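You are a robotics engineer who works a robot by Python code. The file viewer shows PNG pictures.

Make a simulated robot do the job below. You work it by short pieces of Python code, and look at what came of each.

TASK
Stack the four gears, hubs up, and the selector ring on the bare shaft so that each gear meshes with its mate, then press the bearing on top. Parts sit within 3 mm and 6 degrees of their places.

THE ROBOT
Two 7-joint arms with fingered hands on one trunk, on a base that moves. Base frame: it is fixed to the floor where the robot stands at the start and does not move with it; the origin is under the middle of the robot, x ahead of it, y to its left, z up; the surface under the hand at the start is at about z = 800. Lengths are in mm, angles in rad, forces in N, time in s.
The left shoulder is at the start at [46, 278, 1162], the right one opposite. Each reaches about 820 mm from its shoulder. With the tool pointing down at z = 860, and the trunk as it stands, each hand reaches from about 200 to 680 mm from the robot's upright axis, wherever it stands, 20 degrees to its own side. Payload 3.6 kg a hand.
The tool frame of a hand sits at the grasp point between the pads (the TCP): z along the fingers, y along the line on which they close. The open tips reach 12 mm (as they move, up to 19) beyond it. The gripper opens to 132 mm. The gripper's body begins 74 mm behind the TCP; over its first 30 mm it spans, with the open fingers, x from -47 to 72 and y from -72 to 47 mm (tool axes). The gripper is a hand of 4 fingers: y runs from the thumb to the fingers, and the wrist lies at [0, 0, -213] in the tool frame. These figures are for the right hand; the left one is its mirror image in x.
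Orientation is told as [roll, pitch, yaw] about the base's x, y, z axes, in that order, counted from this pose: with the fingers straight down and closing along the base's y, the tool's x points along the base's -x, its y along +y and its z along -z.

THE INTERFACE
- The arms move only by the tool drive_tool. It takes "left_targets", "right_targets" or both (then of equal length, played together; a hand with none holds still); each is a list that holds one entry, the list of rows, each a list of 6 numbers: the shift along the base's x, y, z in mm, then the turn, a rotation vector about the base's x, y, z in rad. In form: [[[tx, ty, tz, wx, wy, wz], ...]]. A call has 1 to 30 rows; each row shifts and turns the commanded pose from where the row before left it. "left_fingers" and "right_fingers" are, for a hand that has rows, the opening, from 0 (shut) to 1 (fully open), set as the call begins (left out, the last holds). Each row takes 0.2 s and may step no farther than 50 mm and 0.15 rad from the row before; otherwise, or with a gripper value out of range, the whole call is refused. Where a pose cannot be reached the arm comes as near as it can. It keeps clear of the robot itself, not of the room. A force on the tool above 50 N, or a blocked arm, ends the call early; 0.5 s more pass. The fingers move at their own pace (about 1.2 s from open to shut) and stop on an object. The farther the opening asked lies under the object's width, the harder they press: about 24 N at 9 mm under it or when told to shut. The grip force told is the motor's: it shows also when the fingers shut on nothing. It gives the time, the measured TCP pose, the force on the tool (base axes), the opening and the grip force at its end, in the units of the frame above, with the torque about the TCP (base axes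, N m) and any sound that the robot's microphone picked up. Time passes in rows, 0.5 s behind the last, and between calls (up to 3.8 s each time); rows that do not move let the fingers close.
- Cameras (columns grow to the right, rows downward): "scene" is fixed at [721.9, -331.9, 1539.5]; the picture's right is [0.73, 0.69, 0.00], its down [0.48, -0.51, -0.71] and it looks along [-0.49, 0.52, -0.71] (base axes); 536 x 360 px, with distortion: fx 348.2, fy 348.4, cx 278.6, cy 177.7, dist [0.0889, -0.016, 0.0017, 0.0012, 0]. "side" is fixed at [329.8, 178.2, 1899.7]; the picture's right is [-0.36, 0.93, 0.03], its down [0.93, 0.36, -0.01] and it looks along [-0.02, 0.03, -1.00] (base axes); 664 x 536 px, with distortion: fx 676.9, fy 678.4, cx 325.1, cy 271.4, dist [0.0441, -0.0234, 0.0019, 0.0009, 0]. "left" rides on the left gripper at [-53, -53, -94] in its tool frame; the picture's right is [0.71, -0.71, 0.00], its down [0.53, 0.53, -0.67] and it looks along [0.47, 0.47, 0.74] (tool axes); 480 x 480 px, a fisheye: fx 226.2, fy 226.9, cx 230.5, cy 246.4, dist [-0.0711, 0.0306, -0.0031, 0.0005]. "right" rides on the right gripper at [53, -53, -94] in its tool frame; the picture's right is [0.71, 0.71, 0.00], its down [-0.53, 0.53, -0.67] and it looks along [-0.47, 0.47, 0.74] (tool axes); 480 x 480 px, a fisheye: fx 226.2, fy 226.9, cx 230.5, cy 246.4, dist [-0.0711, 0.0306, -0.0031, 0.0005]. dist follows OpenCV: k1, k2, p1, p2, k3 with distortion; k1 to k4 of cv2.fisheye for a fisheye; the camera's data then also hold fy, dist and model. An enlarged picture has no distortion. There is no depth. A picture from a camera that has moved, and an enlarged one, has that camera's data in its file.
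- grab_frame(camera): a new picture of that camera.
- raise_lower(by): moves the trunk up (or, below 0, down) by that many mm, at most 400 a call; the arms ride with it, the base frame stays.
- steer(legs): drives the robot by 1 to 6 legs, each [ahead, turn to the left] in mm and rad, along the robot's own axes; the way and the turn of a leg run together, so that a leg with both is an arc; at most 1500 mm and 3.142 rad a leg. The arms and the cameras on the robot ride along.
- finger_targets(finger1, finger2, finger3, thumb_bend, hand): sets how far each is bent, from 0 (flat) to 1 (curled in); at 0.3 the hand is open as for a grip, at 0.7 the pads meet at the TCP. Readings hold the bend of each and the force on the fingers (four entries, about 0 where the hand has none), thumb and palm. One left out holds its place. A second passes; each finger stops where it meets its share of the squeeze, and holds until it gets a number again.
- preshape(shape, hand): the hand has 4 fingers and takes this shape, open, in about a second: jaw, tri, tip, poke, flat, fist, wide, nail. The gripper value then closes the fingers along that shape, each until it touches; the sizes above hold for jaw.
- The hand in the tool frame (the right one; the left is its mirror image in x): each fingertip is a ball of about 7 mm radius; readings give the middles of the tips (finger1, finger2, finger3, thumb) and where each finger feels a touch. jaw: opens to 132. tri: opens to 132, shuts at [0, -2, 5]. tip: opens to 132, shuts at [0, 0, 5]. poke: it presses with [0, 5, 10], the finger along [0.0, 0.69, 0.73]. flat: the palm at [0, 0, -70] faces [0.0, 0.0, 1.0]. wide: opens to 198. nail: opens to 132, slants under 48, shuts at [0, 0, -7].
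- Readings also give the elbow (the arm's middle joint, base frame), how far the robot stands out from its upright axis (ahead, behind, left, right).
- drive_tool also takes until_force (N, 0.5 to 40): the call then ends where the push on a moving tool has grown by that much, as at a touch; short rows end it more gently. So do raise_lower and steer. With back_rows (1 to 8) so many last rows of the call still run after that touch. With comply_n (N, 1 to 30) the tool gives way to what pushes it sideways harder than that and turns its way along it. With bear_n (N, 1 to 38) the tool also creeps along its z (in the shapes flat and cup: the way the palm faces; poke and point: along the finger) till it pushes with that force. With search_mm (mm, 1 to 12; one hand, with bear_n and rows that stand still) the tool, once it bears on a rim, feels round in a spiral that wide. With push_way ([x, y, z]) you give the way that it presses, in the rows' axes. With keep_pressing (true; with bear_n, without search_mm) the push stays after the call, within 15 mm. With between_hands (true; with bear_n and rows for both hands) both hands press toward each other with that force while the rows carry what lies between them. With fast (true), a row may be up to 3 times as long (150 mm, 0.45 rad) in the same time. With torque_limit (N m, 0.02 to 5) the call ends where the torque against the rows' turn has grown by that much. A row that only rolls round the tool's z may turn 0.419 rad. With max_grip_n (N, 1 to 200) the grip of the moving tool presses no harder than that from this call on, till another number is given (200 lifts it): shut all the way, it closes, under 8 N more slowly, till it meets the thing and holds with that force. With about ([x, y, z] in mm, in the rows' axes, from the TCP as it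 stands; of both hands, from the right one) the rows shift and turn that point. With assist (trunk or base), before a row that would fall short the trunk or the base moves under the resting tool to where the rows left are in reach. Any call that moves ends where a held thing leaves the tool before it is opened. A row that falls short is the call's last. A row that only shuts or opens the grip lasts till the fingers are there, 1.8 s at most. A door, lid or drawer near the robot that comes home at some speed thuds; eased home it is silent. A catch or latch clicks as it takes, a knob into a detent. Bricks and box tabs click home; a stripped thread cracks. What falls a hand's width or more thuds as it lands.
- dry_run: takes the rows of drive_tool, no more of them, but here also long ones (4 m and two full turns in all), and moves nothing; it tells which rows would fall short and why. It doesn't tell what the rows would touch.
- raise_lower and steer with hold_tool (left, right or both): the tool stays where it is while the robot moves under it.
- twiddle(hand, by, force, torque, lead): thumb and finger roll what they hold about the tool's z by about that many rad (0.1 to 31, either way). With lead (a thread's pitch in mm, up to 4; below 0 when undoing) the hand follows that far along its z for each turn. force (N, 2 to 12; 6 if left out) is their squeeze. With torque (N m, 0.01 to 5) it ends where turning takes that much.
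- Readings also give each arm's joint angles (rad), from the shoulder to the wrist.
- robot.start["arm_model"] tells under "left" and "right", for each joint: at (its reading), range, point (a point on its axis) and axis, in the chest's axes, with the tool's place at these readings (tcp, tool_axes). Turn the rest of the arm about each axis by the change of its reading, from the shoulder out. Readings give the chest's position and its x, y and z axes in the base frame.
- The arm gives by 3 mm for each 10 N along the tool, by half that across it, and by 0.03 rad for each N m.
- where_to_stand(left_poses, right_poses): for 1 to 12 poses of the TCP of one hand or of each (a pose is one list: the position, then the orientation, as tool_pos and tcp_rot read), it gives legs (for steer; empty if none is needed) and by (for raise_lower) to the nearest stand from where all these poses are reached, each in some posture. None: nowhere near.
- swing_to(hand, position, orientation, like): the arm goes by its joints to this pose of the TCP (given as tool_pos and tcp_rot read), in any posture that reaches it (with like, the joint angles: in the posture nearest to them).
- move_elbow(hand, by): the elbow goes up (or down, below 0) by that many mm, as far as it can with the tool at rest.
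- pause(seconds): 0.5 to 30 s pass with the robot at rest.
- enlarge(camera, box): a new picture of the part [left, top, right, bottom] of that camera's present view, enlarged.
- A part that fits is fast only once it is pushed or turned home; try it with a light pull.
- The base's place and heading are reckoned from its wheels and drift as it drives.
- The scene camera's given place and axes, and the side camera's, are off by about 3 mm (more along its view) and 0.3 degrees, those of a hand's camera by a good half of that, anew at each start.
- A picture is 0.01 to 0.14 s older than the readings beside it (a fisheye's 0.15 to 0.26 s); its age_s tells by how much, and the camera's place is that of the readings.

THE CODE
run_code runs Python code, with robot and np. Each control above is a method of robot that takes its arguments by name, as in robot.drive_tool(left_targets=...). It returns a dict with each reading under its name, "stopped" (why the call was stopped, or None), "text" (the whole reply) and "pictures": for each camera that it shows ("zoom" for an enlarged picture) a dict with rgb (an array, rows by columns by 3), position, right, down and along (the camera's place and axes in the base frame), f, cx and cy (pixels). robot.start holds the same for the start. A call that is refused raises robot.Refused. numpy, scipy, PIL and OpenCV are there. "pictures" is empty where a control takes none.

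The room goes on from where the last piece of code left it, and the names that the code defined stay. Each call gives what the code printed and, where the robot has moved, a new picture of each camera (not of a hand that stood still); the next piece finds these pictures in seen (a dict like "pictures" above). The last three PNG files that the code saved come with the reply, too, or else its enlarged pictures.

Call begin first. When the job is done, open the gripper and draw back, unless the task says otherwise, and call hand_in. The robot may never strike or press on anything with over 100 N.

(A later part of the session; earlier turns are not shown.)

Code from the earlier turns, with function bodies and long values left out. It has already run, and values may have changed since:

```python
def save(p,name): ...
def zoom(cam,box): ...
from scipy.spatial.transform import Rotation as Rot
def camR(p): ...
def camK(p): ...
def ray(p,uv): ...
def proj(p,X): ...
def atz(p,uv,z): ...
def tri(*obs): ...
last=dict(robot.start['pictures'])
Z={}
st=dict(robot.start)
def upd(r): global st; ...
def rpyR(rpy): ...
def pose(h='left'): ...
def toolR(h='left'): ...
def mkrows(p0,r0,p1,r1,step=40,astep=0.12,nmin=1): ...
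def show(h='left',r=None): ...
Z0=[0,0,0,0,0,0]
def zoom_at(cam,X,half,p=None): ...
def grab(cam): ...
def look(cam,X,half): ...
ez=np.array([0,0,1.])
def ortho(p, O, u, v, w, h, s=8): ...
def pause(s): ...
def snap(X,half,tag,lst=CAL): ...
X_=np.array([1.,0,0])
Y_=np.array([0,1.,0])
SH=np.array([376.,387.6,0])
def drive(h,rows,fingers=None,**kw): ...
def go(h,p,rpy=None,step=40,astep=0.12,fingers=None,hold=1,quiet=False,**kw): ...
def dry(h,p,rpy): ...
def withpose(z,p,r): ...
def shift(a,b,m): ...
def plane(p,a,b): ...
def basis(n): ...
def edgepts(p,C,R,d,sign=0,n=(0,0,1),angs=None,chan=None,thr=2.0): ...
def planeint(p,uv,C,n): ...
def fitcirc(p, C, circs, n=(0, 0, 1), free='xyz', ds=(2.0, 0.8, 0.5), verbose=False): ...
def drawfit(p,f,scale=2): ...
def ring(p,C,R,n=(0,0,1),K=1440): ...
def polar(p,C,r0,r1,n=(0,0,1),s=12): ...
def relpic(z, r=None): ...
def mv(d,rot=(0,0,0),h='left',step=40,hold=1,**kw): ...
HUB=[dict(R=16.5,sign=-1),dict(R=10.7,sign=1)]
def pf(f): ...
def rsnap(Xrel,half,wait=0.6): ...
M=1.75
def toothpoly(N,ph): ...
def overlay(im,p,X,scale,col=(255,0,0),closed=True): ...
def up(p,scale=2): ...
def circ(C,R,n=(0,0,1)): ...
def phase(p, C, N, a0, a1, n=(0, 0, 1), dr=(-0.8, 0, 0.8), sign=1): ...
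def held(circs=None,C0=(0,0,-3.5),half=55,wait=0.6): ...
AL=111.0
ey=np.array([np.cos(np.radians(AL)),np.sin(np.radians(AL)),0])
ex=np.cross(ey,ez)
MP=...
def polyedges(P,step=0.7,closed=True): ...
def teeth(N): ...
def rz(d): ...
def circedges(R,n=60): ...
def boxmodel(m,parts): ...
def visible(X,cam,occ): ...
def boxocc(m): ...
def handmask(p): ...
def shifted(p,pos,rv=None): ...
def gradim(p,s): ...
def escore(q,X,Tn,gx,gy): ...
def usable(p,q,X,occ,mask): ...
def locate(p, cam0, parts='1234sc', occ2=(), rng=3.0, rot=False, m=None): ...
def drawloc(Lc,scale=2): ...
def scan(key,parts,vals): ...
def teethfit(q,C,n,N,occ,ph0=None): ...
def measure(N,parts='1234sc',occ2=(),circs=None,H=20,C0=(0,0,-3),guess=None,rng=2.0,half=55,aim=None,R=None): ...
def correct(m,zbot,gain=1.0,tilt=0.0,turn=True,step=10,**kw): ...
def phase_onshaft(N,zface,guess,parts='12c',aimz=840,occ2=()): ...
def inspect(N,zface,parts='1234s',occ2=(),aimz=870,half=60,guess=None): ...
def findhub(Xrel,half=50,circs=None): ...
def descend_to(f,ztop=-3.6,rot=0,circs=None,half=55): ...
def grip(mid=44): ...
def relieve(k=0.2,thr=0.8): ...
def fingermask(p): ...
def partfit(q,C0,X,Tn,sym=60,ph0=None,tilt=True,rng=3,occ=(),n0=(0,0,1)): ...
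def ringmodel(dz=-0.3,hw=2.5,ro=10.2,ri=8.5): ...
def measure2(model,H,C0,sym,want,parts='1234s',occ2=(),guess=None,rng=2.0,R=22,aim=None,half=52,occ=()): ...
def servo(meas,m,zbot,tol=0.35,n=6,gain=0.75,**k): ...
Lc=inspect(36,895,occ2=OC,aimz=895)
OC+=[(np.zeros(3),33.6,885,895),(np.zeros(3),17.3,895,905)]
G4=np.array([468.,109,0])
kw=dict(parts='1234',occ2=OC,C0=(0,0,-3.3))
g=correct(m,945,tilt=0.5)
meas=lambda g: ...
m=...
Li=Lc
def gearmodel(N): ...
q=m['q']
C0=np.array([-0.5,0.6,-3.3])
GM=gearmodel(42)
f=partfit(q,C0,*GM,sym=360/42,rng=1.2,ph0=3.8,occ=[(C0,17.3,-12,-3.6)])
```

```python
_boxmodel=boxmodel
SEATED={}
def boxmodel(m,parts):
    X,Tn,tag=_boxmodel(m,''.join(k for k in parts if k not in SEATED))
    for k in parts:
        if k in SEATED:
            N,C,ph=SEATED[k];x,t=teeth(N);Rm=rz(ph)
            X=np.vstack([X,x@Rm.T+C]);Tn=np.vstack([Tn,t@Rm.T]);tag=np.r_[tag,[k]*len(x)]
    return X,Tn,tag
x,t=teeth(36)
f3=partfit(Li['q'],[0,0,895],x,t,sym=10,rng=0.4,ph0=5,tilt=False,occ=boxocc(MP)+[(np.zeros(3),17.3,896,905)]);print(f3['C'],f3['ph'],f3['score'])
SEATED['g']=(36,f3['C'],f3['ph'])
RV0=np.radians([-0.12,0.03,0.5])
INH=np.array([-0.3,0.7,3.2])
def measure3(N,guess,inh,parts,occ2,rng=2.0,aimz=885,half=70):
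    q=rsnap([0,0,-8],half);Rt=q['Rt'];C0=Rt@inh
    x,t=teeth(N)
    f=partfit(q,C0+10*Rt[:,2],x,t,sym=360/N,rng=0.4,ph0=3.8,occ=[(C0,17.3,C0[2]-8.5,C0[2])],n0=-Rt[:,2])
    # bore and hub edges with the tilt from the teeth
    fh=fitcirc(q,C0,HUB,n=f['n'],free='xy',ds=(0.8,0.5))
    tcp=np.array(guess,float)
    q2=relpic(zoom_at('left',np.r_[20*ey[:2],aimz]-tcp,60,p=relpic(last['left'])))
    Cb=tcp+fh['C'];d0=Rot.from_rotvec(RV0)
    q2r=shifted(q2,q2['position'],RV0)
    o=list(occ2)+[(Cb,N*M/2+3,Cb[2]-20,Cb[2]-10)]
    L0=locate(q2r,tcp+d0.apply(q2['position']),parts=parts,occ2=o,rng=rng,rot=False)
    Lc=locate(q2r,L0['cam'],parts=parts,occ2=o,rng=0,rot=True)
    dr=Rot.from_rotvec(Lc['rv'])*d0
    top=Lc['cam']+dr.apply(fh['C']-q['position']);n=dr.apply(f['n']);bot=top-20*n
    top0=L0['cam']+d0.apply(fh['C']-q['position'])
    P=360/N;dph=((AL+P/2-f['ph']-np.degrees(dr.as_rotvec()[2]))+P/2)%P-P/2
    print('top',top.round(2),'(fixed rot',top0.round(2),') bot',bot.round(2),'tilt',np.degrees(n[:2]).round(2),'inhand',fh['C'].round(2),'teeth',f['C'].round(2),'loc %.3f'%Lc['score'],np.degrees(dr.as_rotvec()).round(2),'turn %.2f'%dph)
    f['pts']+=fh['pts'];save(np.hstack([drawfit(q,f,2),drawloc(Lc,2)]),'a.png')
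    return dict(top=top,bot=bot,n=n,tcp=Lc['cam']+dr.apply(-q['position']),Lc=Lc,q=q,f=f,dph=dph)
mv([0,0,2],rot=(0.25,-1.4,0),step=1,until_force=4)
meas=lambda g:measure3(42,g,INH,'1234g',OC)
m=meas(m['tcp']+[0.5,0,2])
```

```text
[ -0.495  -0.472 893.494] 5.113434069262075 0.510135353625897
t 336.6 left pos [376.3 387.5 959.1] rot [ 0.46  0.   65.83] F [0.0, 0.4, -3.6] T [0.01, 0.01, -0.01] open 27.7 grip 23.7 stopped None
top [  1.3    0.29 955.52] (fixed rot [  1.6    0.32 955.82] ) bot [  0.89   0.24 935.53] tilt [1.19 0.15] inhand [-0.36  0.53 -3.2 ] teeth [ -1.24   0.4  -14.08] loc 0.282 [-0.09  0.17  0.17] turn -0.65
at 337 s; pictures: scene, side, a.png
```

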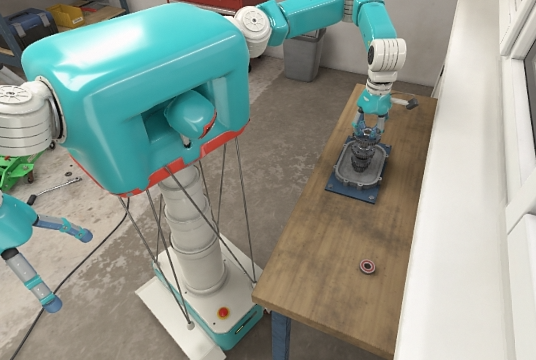

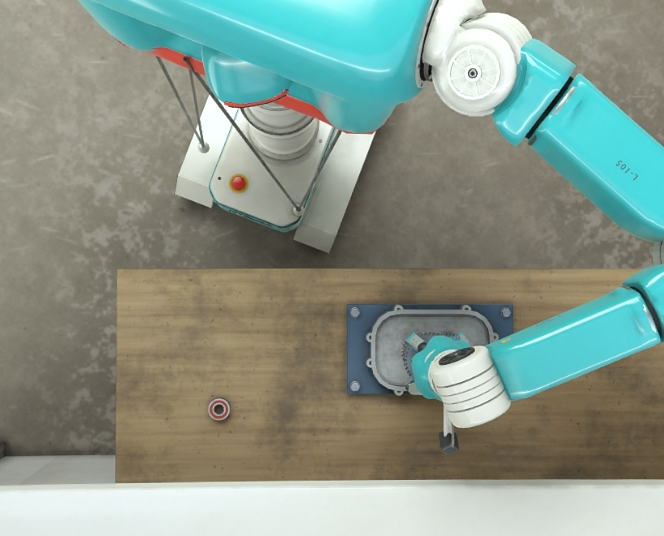

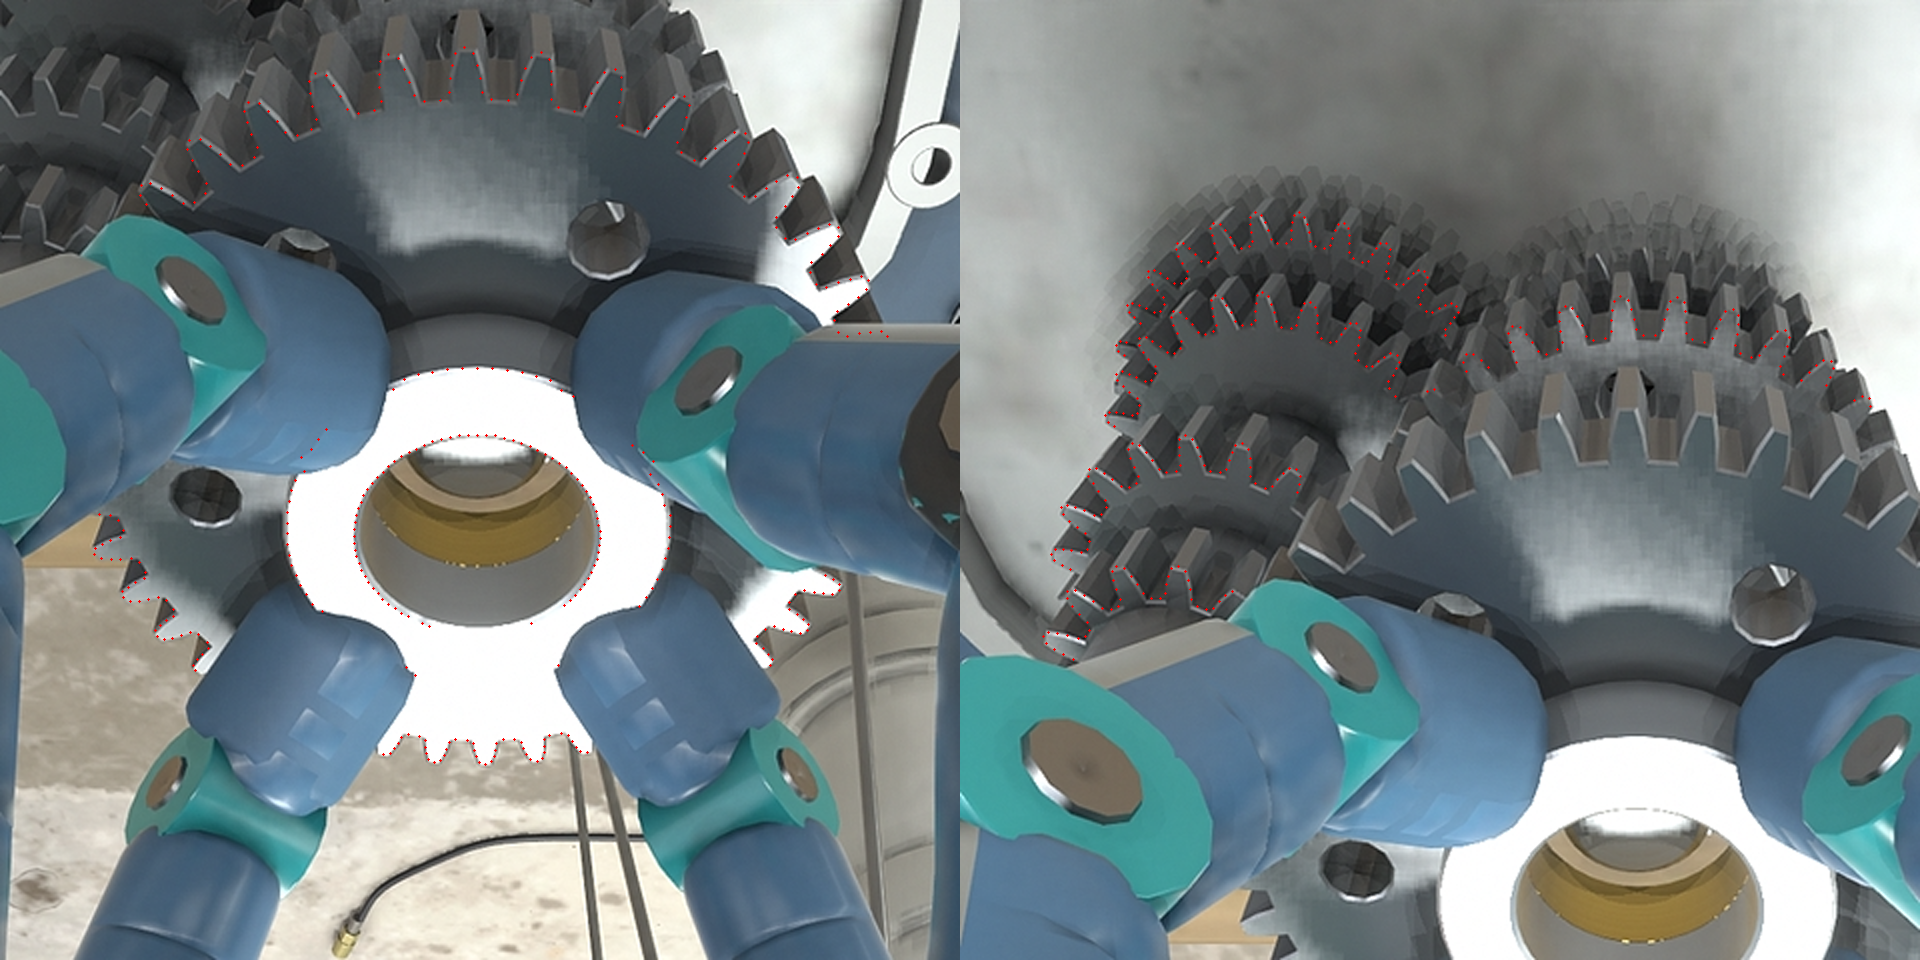

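```python
def meas(g):
    m=measure3(42,g,INH,'1234g',OC);m['n']=ez.copy();m['bot']=m['top']-[0,0,20];return m
m['n']=ez.copy();m['bot']=m['top']-[0,0,20]
mv([0,0,0],rot=(-0.2,0.05,0),quiet=True)
m=servo(meas,m,930.5,until_force=4,tol=0.4,n=5,gain=0.6)
```

```text
top [  0.69   0.15 951.07] (fixed rot [  0.79   0.17 951.44] ) bot [  0.28   0.   931.08] tilt [1.18 0.42] inhand [-0.3   0.55 -3.2 ] teeth [ -1.22   0.37 -14.2 ] loc 0.275 [-0.05  0.34  0.23] turn 0.11
   F [0.15, 0.1, -3.34] None
at 340 s; pictures: scene, left, side, a.png
```

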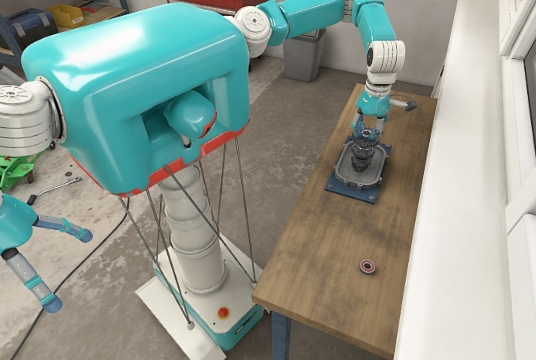

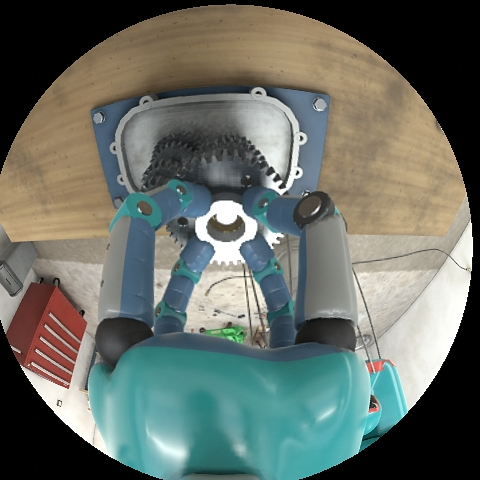

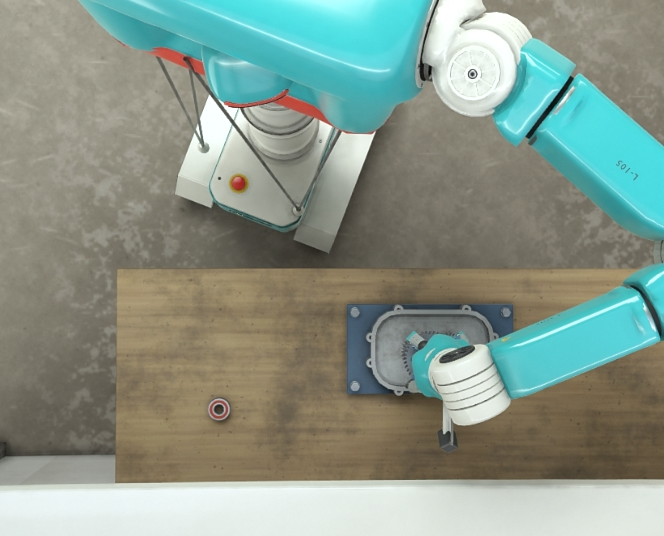

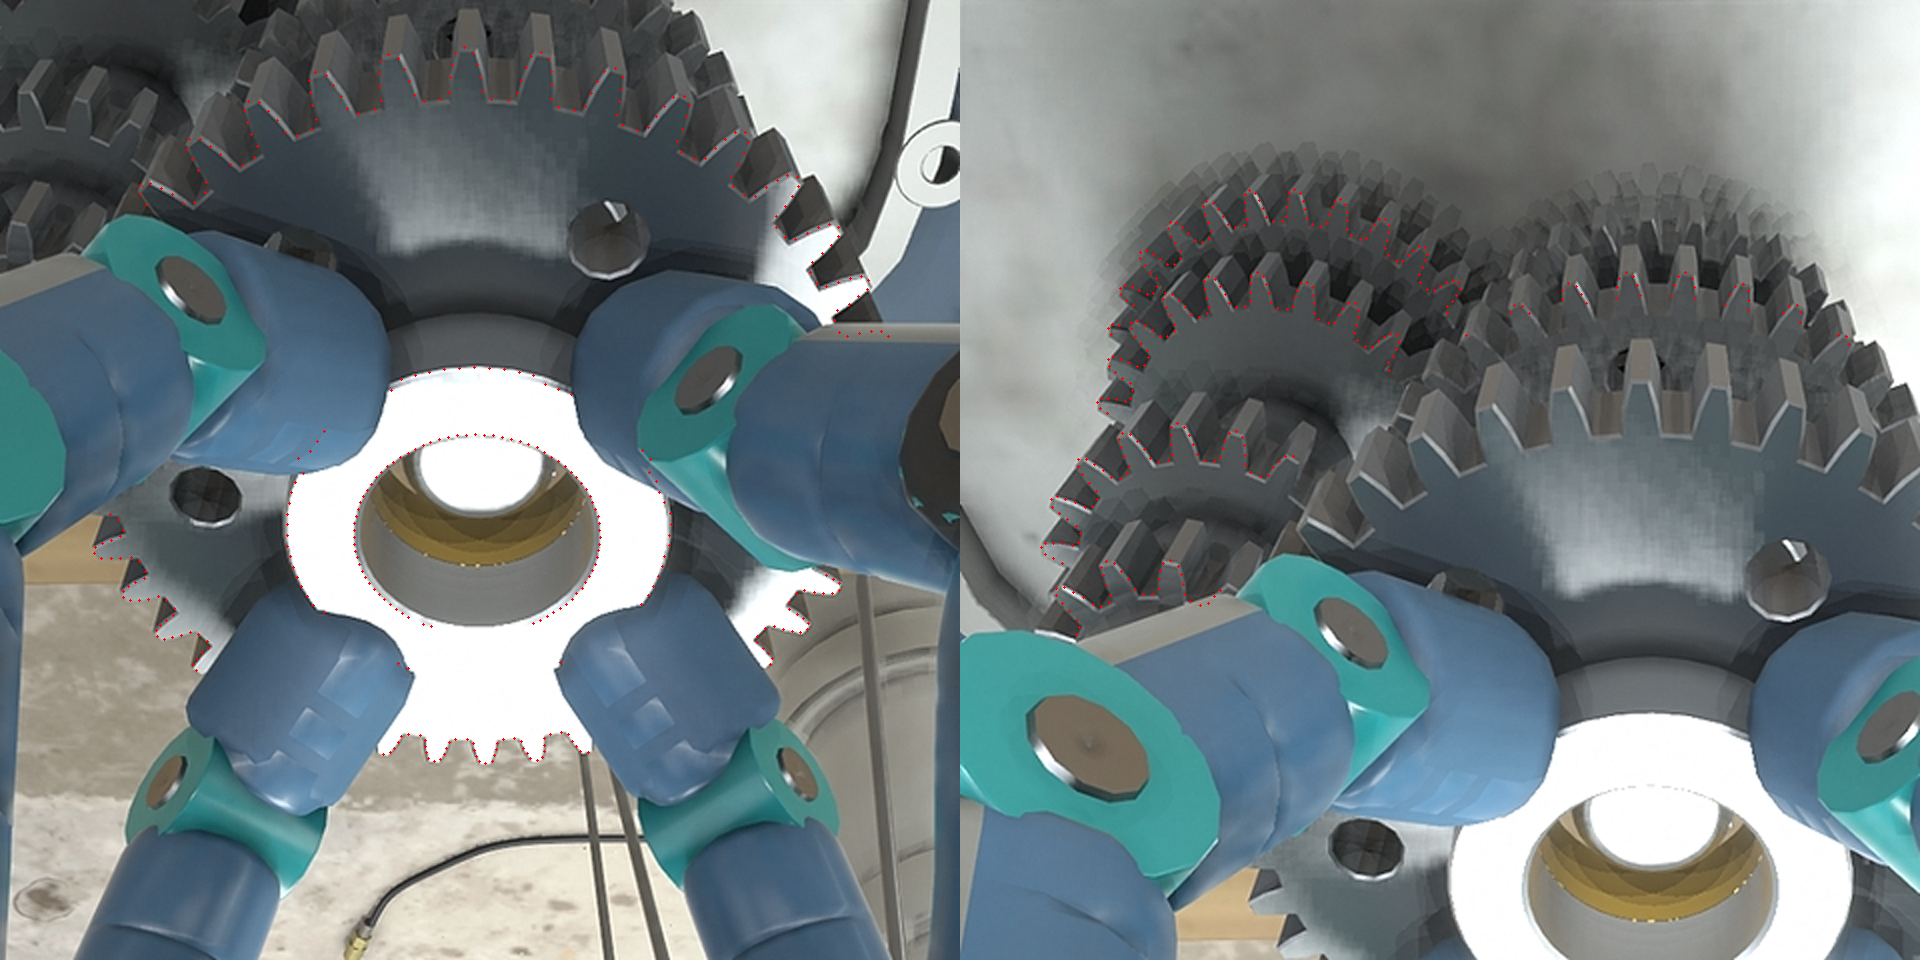

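```python
z0=st['left_tool_pos'][2]
r=mv([-0.15,-0.15,-13],step=0.8,until_force=4)
m=meas(m['tcp']+[0,0,st['left_tool_pos'][2]-z0]);print(st['left_mean force'])
if not r['stopped']:
    d=relieve()
    if abs(m['dph'])>0.4 and abs(m['dph'])<2: mv([0,0,0],rot=(0,0,m['dph']))
    r=drive('left',[[d[0]/4,d[1]/4,-0.8,0,0,0]]*4+[[0,0,-0.8,0,0,0]]*17,until_force=5);show();print(st['left_finger forces'])
    pause(0.5);print(st['left_mean force'])
q=rsnap(15*ey+[0,0,-15],75);save(up(q),'b.png')
z=look('scene',SH+[0,0,895],30);save(up(z),'c.png')
```

```text
t 343.9 left pos [376.5 386.5 939.8] rot [ 0.23  0.29 64.97] F [-2.2, -0.8, -2.5] T [0.02, 0.03, 0.03] open 27.7 grip 24.0 stopped None
top [ -1.03   0.36 935.51] (fixed rot [  1.21   0.28 936.88] ) bot [ -1.46   0.24 915.51] tilt [1.24 0.34] inhand [-0.53  0.45 -3.2 ] teeth [ -1.52   0.32 -14.16] loc 0.284 [-0.   -0.34 -0.67] turn 1.21
[-2.22, -0.44, -2.56]
F [-2.11 -0.26 -2.58] shift [-0.422  0.   ]
t 345.9 left pos [376.3 386.3 940.1] rot [ 0.34  0.17 66.46] F [0.0, 1.5, -3.6] T [0.02, 0.04, 0.01] open 27.7 grip 23.9 stopped None
t 350.4 left pos [376.8 387.1 927.7] rot [ 0.17  0.29 66.29] F [-1.4, 0.2, 0.4] T [0.01, -0.01, -0.01] open 27.7 grip 23.9 stopped stopped in row 20 (left hand): the force on the tool changed by as much as was asked; the commanded pose now lies on the row's line, as far along as the tool got
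[23.7, 22.7, 22.1, 0.0, 23.3, 0.1]
[-0.06, 0.59, -0.26]
at 351 s; pictures: scene, left, side, a.png, b.png, c.png
```

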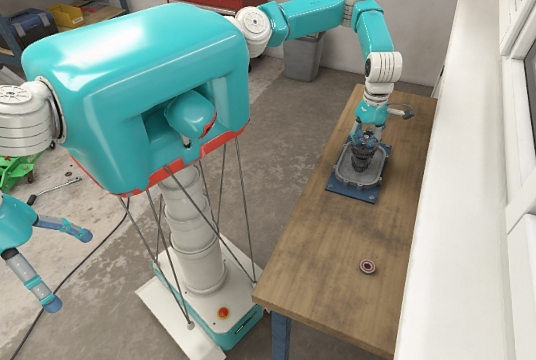

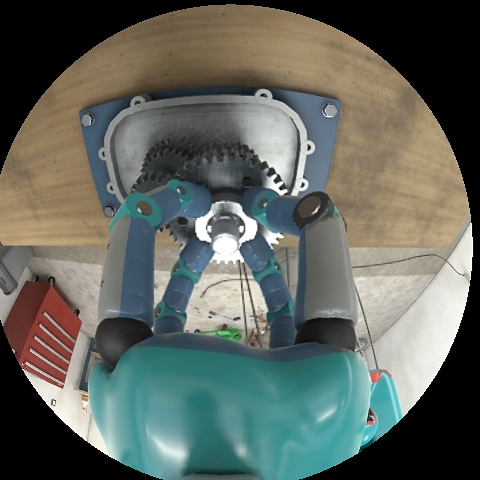

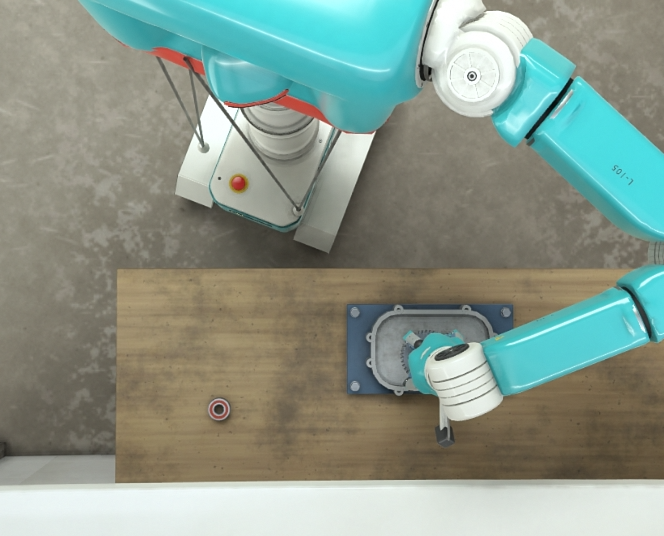

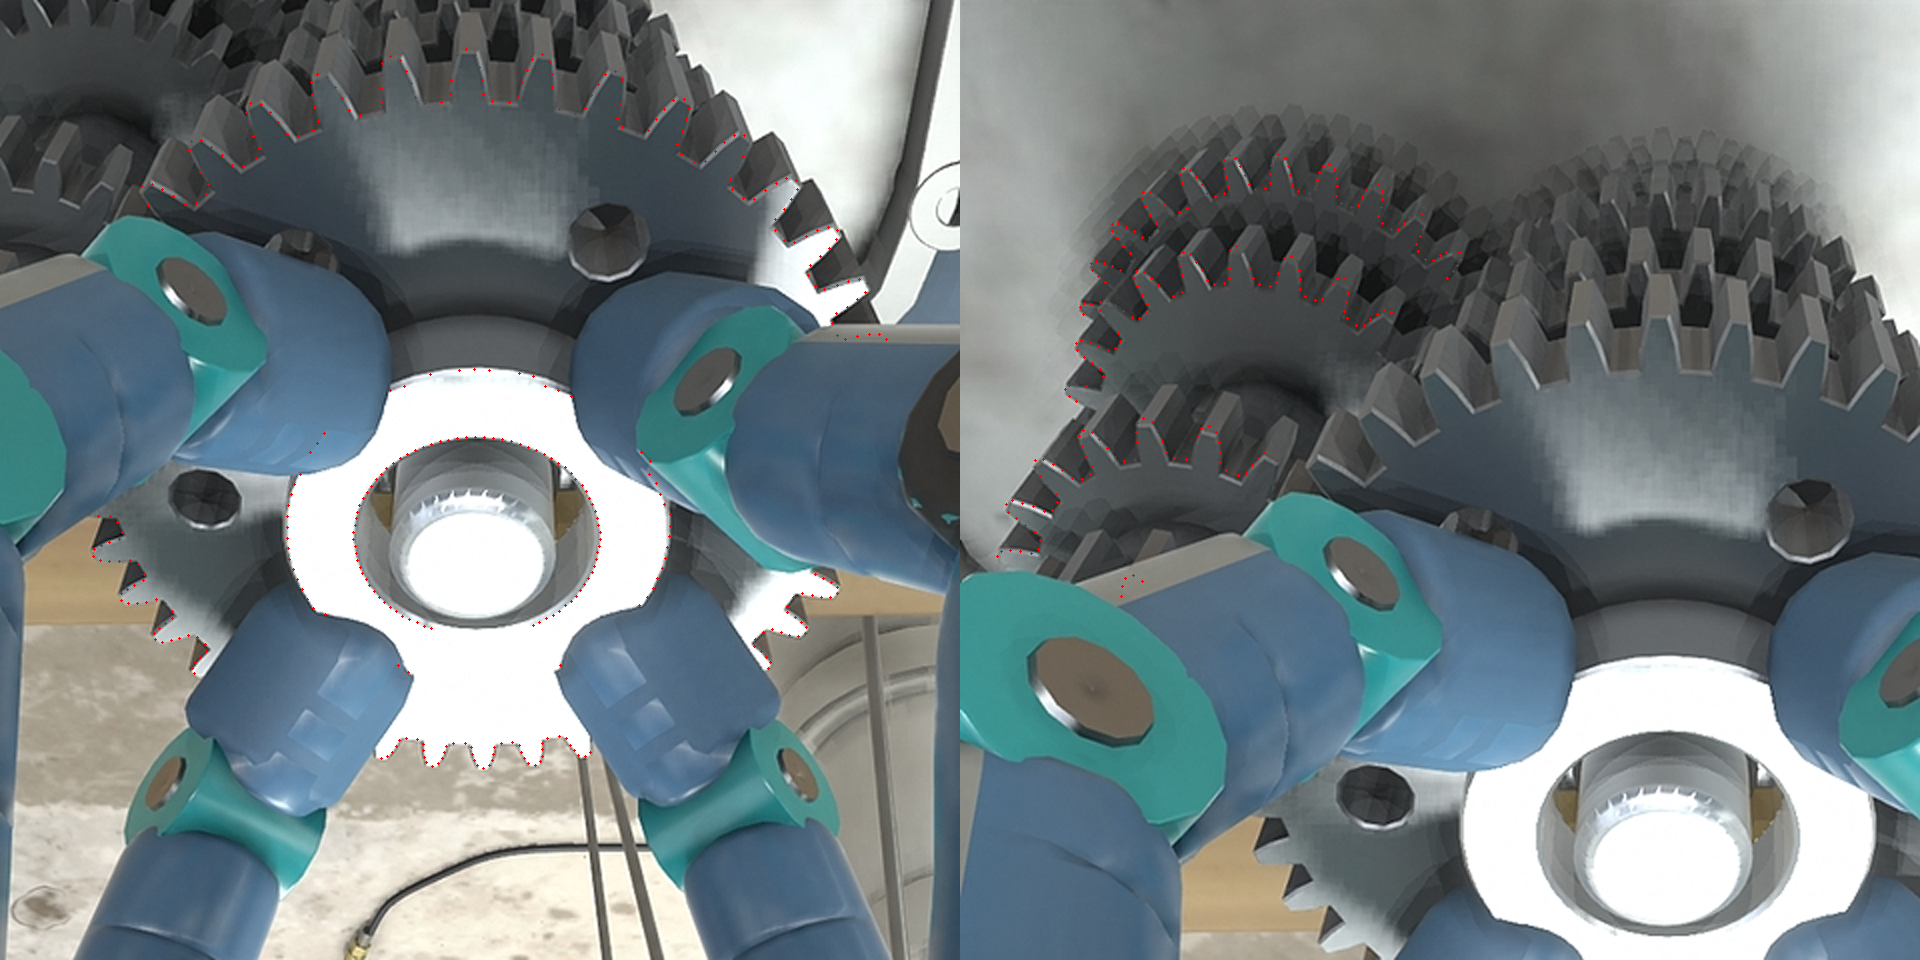

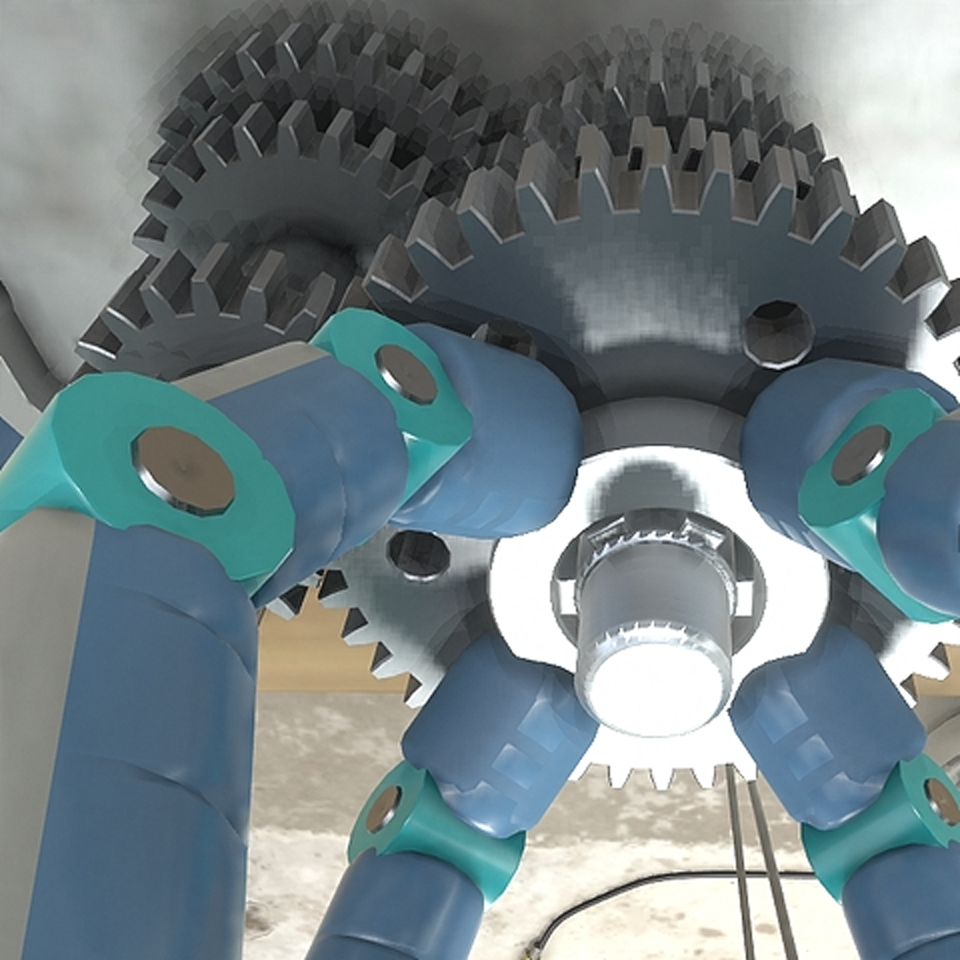

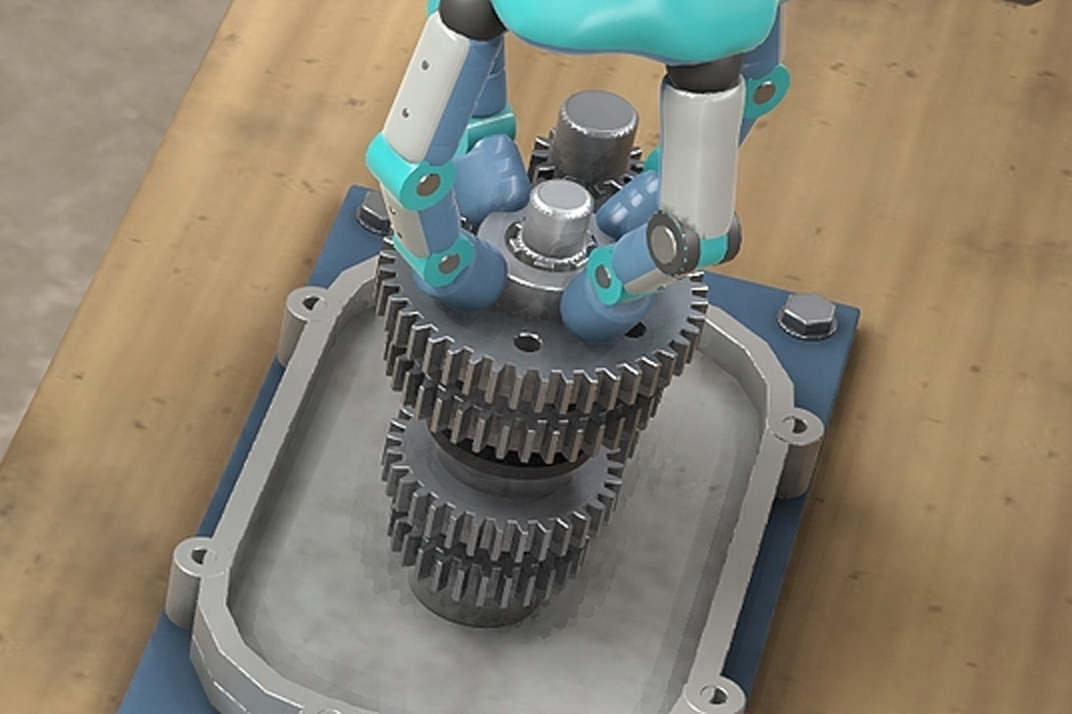

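```python
mv([0,0,0.4])
drive('left',[Z0]*4,fingers=42/132);print(st['left_finger forces'])
mv([0,0,65],step=5,until_force=5)
drive('left',[Z0]*4,fingers=100/132)
Li=inspect(42,915,occ2=OC,aimz=905,half=62)
OC+=[(np.zeros(3),38.8,905,915),(np.zeros(3),17.3,915,925)]
BR=np.array([574.,127,0])
go('left',SH+[0,0,1000],(0,0,66))
go('left',BR-70*ex+[0,0,1000],(0,0,-24),fingers=56/132)
go('left',BR-70*ex+[0,0,880],(0,0,-24),step=25)
pause(0.6);pl=grab('left');save(up(pl),'b.png')
print(st['left_elbow'])
```

```text
t 352.4 left pos [375.3 387.5 928.2] rot [ 0.17  0.29 66.29] F [0.7, -0.4, -1.0] T [-0.02, -0.06, 0.0] open 27.7 grip 23.5 stopped None
[0.0, 0.1, 0.0, 0.0, 0.1, 0.0]
t 357.1 left pos [375.1 386.6 993.6] rot [ 0.17  0.29 66.29] F [0.5, 0.1, 0.5] T [0.02, 0.0, 0.0] open 42.2 grip 0.1 stopped None
face z 915.0 (want 915 ) phase off -0.14 score 0.28/0.20 loc 0.302 [-0.083 -0.18  -0.04 ] tcp [ -0.98   -0.186 990.965]
t 360.2 left pos [ 375.3  388.4 1000.4] rot [ 0.11 -0.11 65.83] F [-0.7, 1.3, 0.1] T [0.02, -0.03, -0.02] open 97.8 grip 0.1 stopped None
t 363.7 left pos [ 506.4  100.9 1000.7] rot [  0.     0.   -24.12] F [-0.5, 0.0, 0.2] T [-0.01, 0.0, 0.0] open 56.0 grip 0.0 stopped None
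t 365.2 left pos [507.  102.9 881.6] rot [  0.11   0.   -24.01] F [0.0, 0.7, 0.1] T [0.01, 0.02, 0.0] open 56.0 grip 0.1 stopped None
[344.1, 345.7, 1107.4]
at 366 s; pictures: scene, left, side, a.png, b.png
```

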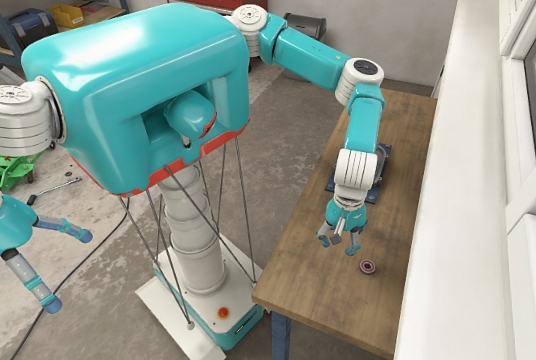

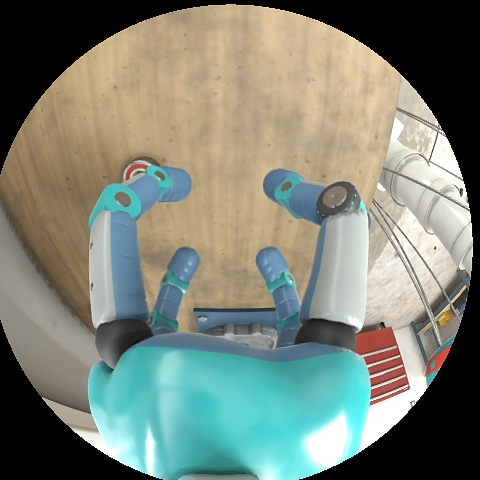

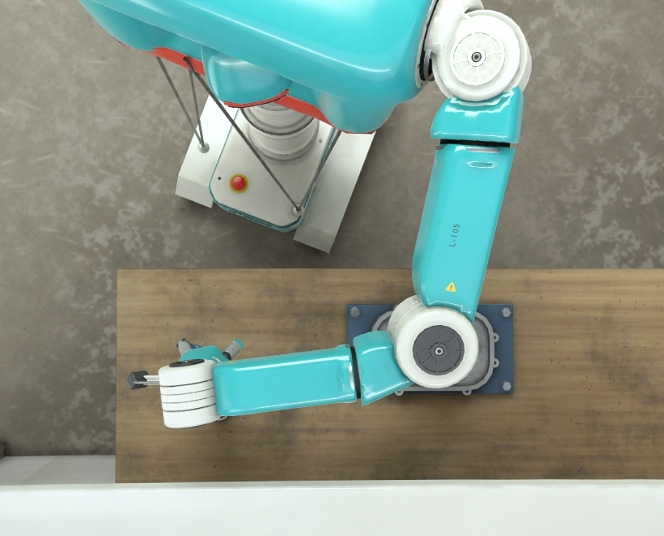

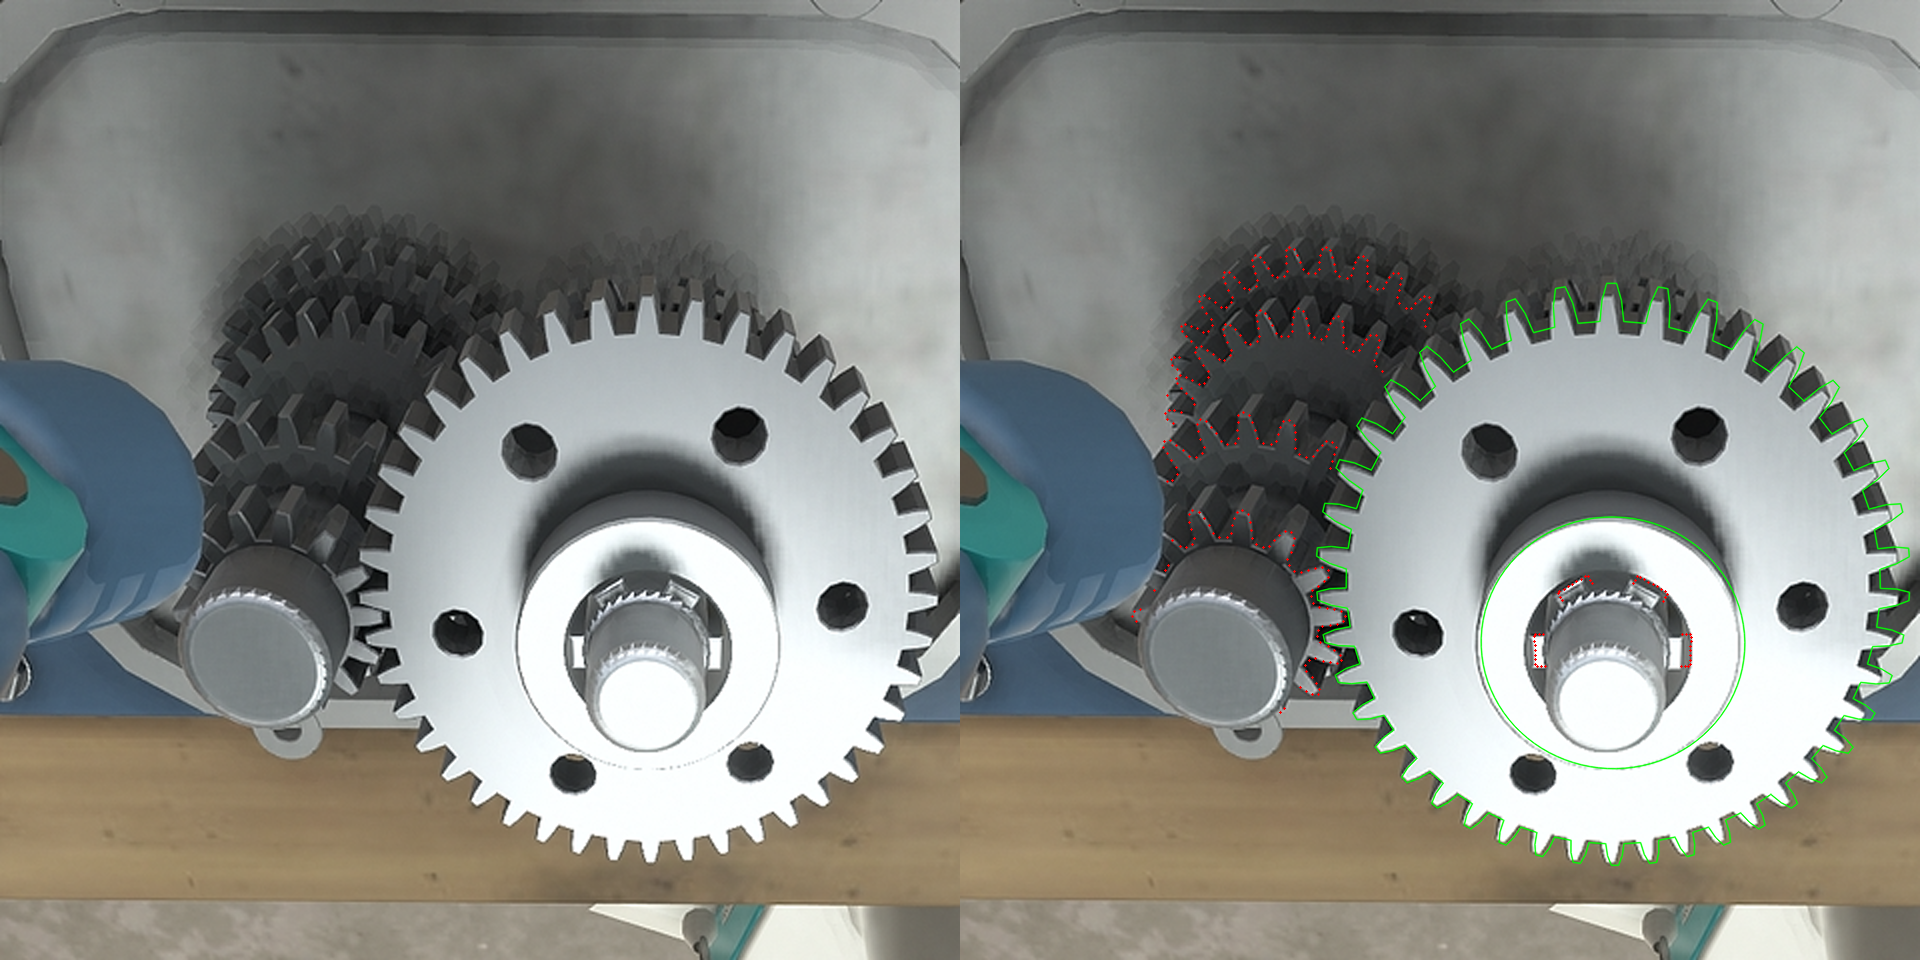

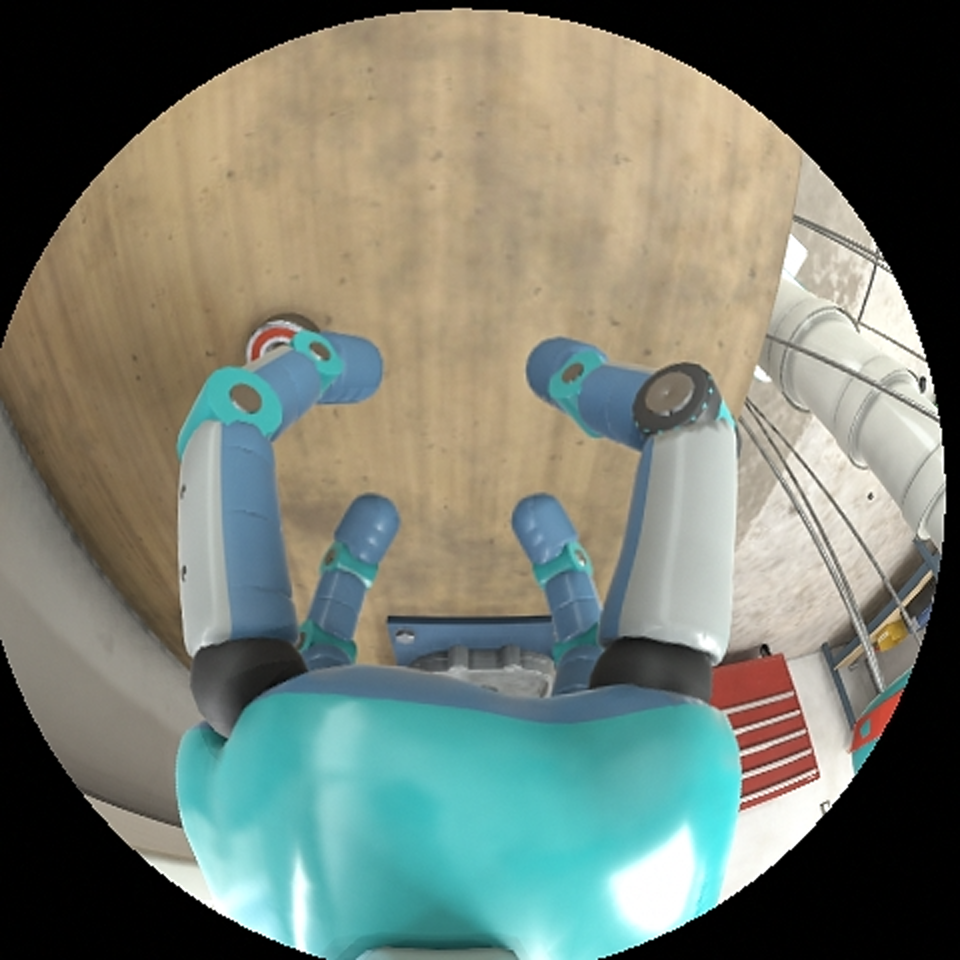

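```python
for uv in [(2,200),(40,275),(90,330)]: print('table edge',(atz(pl,uv,800)-SH)@ex)
for name,uvs in [('wall/under',[(45,399),(88,412)]),('front low',[(68,426),(93,433)])]:
    for uv in uvs:
        d=ray(pl,uv);o=pl['position']
        print(name,[ (o+d*(e-(o-SH)@ex)/(d@ex))[2].round(0) for e in(148,215)], 'slope',d[2]/(d@ex))
ps=grab('side');W=np.array(st['left_tool_pos'])+[0,0,213];print(proj(ps,W),(W-SH)@ex)
for uv in [(190,426),(190,362)]: print((atz(ps,uv,W[2])-W)@ex)
print('ledge by side cam at z',[(z,round((atz(ps,(200,485),z)-SH)@ex)) for z in(960,980,1000)], 'shaft by side cam',(atz(Z['lay'],(294,307.5),939)-SH)@ex)
print((BR-SH)@ex)
z=look('scene',W-[0,0,90],55);save(up(z),'a.png')
```

```text
table edge 343.0993821887991
table edge 359.52474913606676
table edge 342.6884253215672
wall/under [np.float64(984.0), np.float64(989.0)] slope 0.07291527899020063
wall/under [np.float64(981.0), np.float64(985.0)] slope 0.05605839677993807
front low [np.float64(1000.0), np.float64(1014.0)] slope 0.20153919373188986
front low [np.float64(1003.0), np.float64(1017.0)] slope 0.22090405611582445
[189.041 398.58 ] 20.106649003027627
31.828516946611515
-42.759302248652894
ledge by side cam at z [(960, 160), (980, 154), (1000, 148)] shaft by side cam -7.06780365063921
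91.45823679494069
at 366 s; pictures: a.png
```

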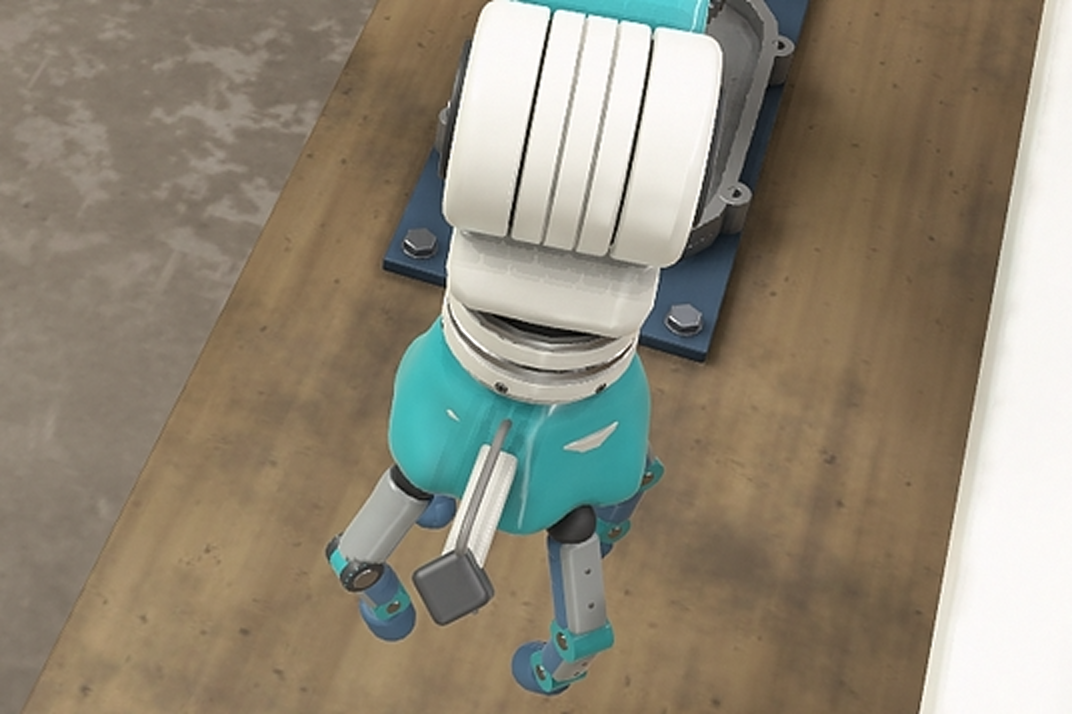

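```python
go('left',BR-70*ex+[0,0,845],(0,0,-24),step=20)
go('left',BR+[0,0,845],(0,0,-24),step=10,until_force=5)
q=rsnap([0,0,-36],40)
save(up(q),'a.png');save(ortho(q,[0,0,-34],X_,Y_,50,50,16),'b.png')
```

```text
t 366.6 left pos [509.4 102.3 845.9] rot [  0.11   0.   -24.01] F [-0.1, 0.2, 0.8] T [0.02, 0.0, 0.01] open 56.0 grip 0.1 stopped None
t 369.9 left pos [574.2 126.8 844.9] rot [  0.11   0.   -24.01] F [-0.6, -0.6, 0.3] T [0.03, -0.03, -0.01] open 56.0 grip 0.1 stopped None
at 370 s; pictures: scene, left, side, a.png, b.png
```

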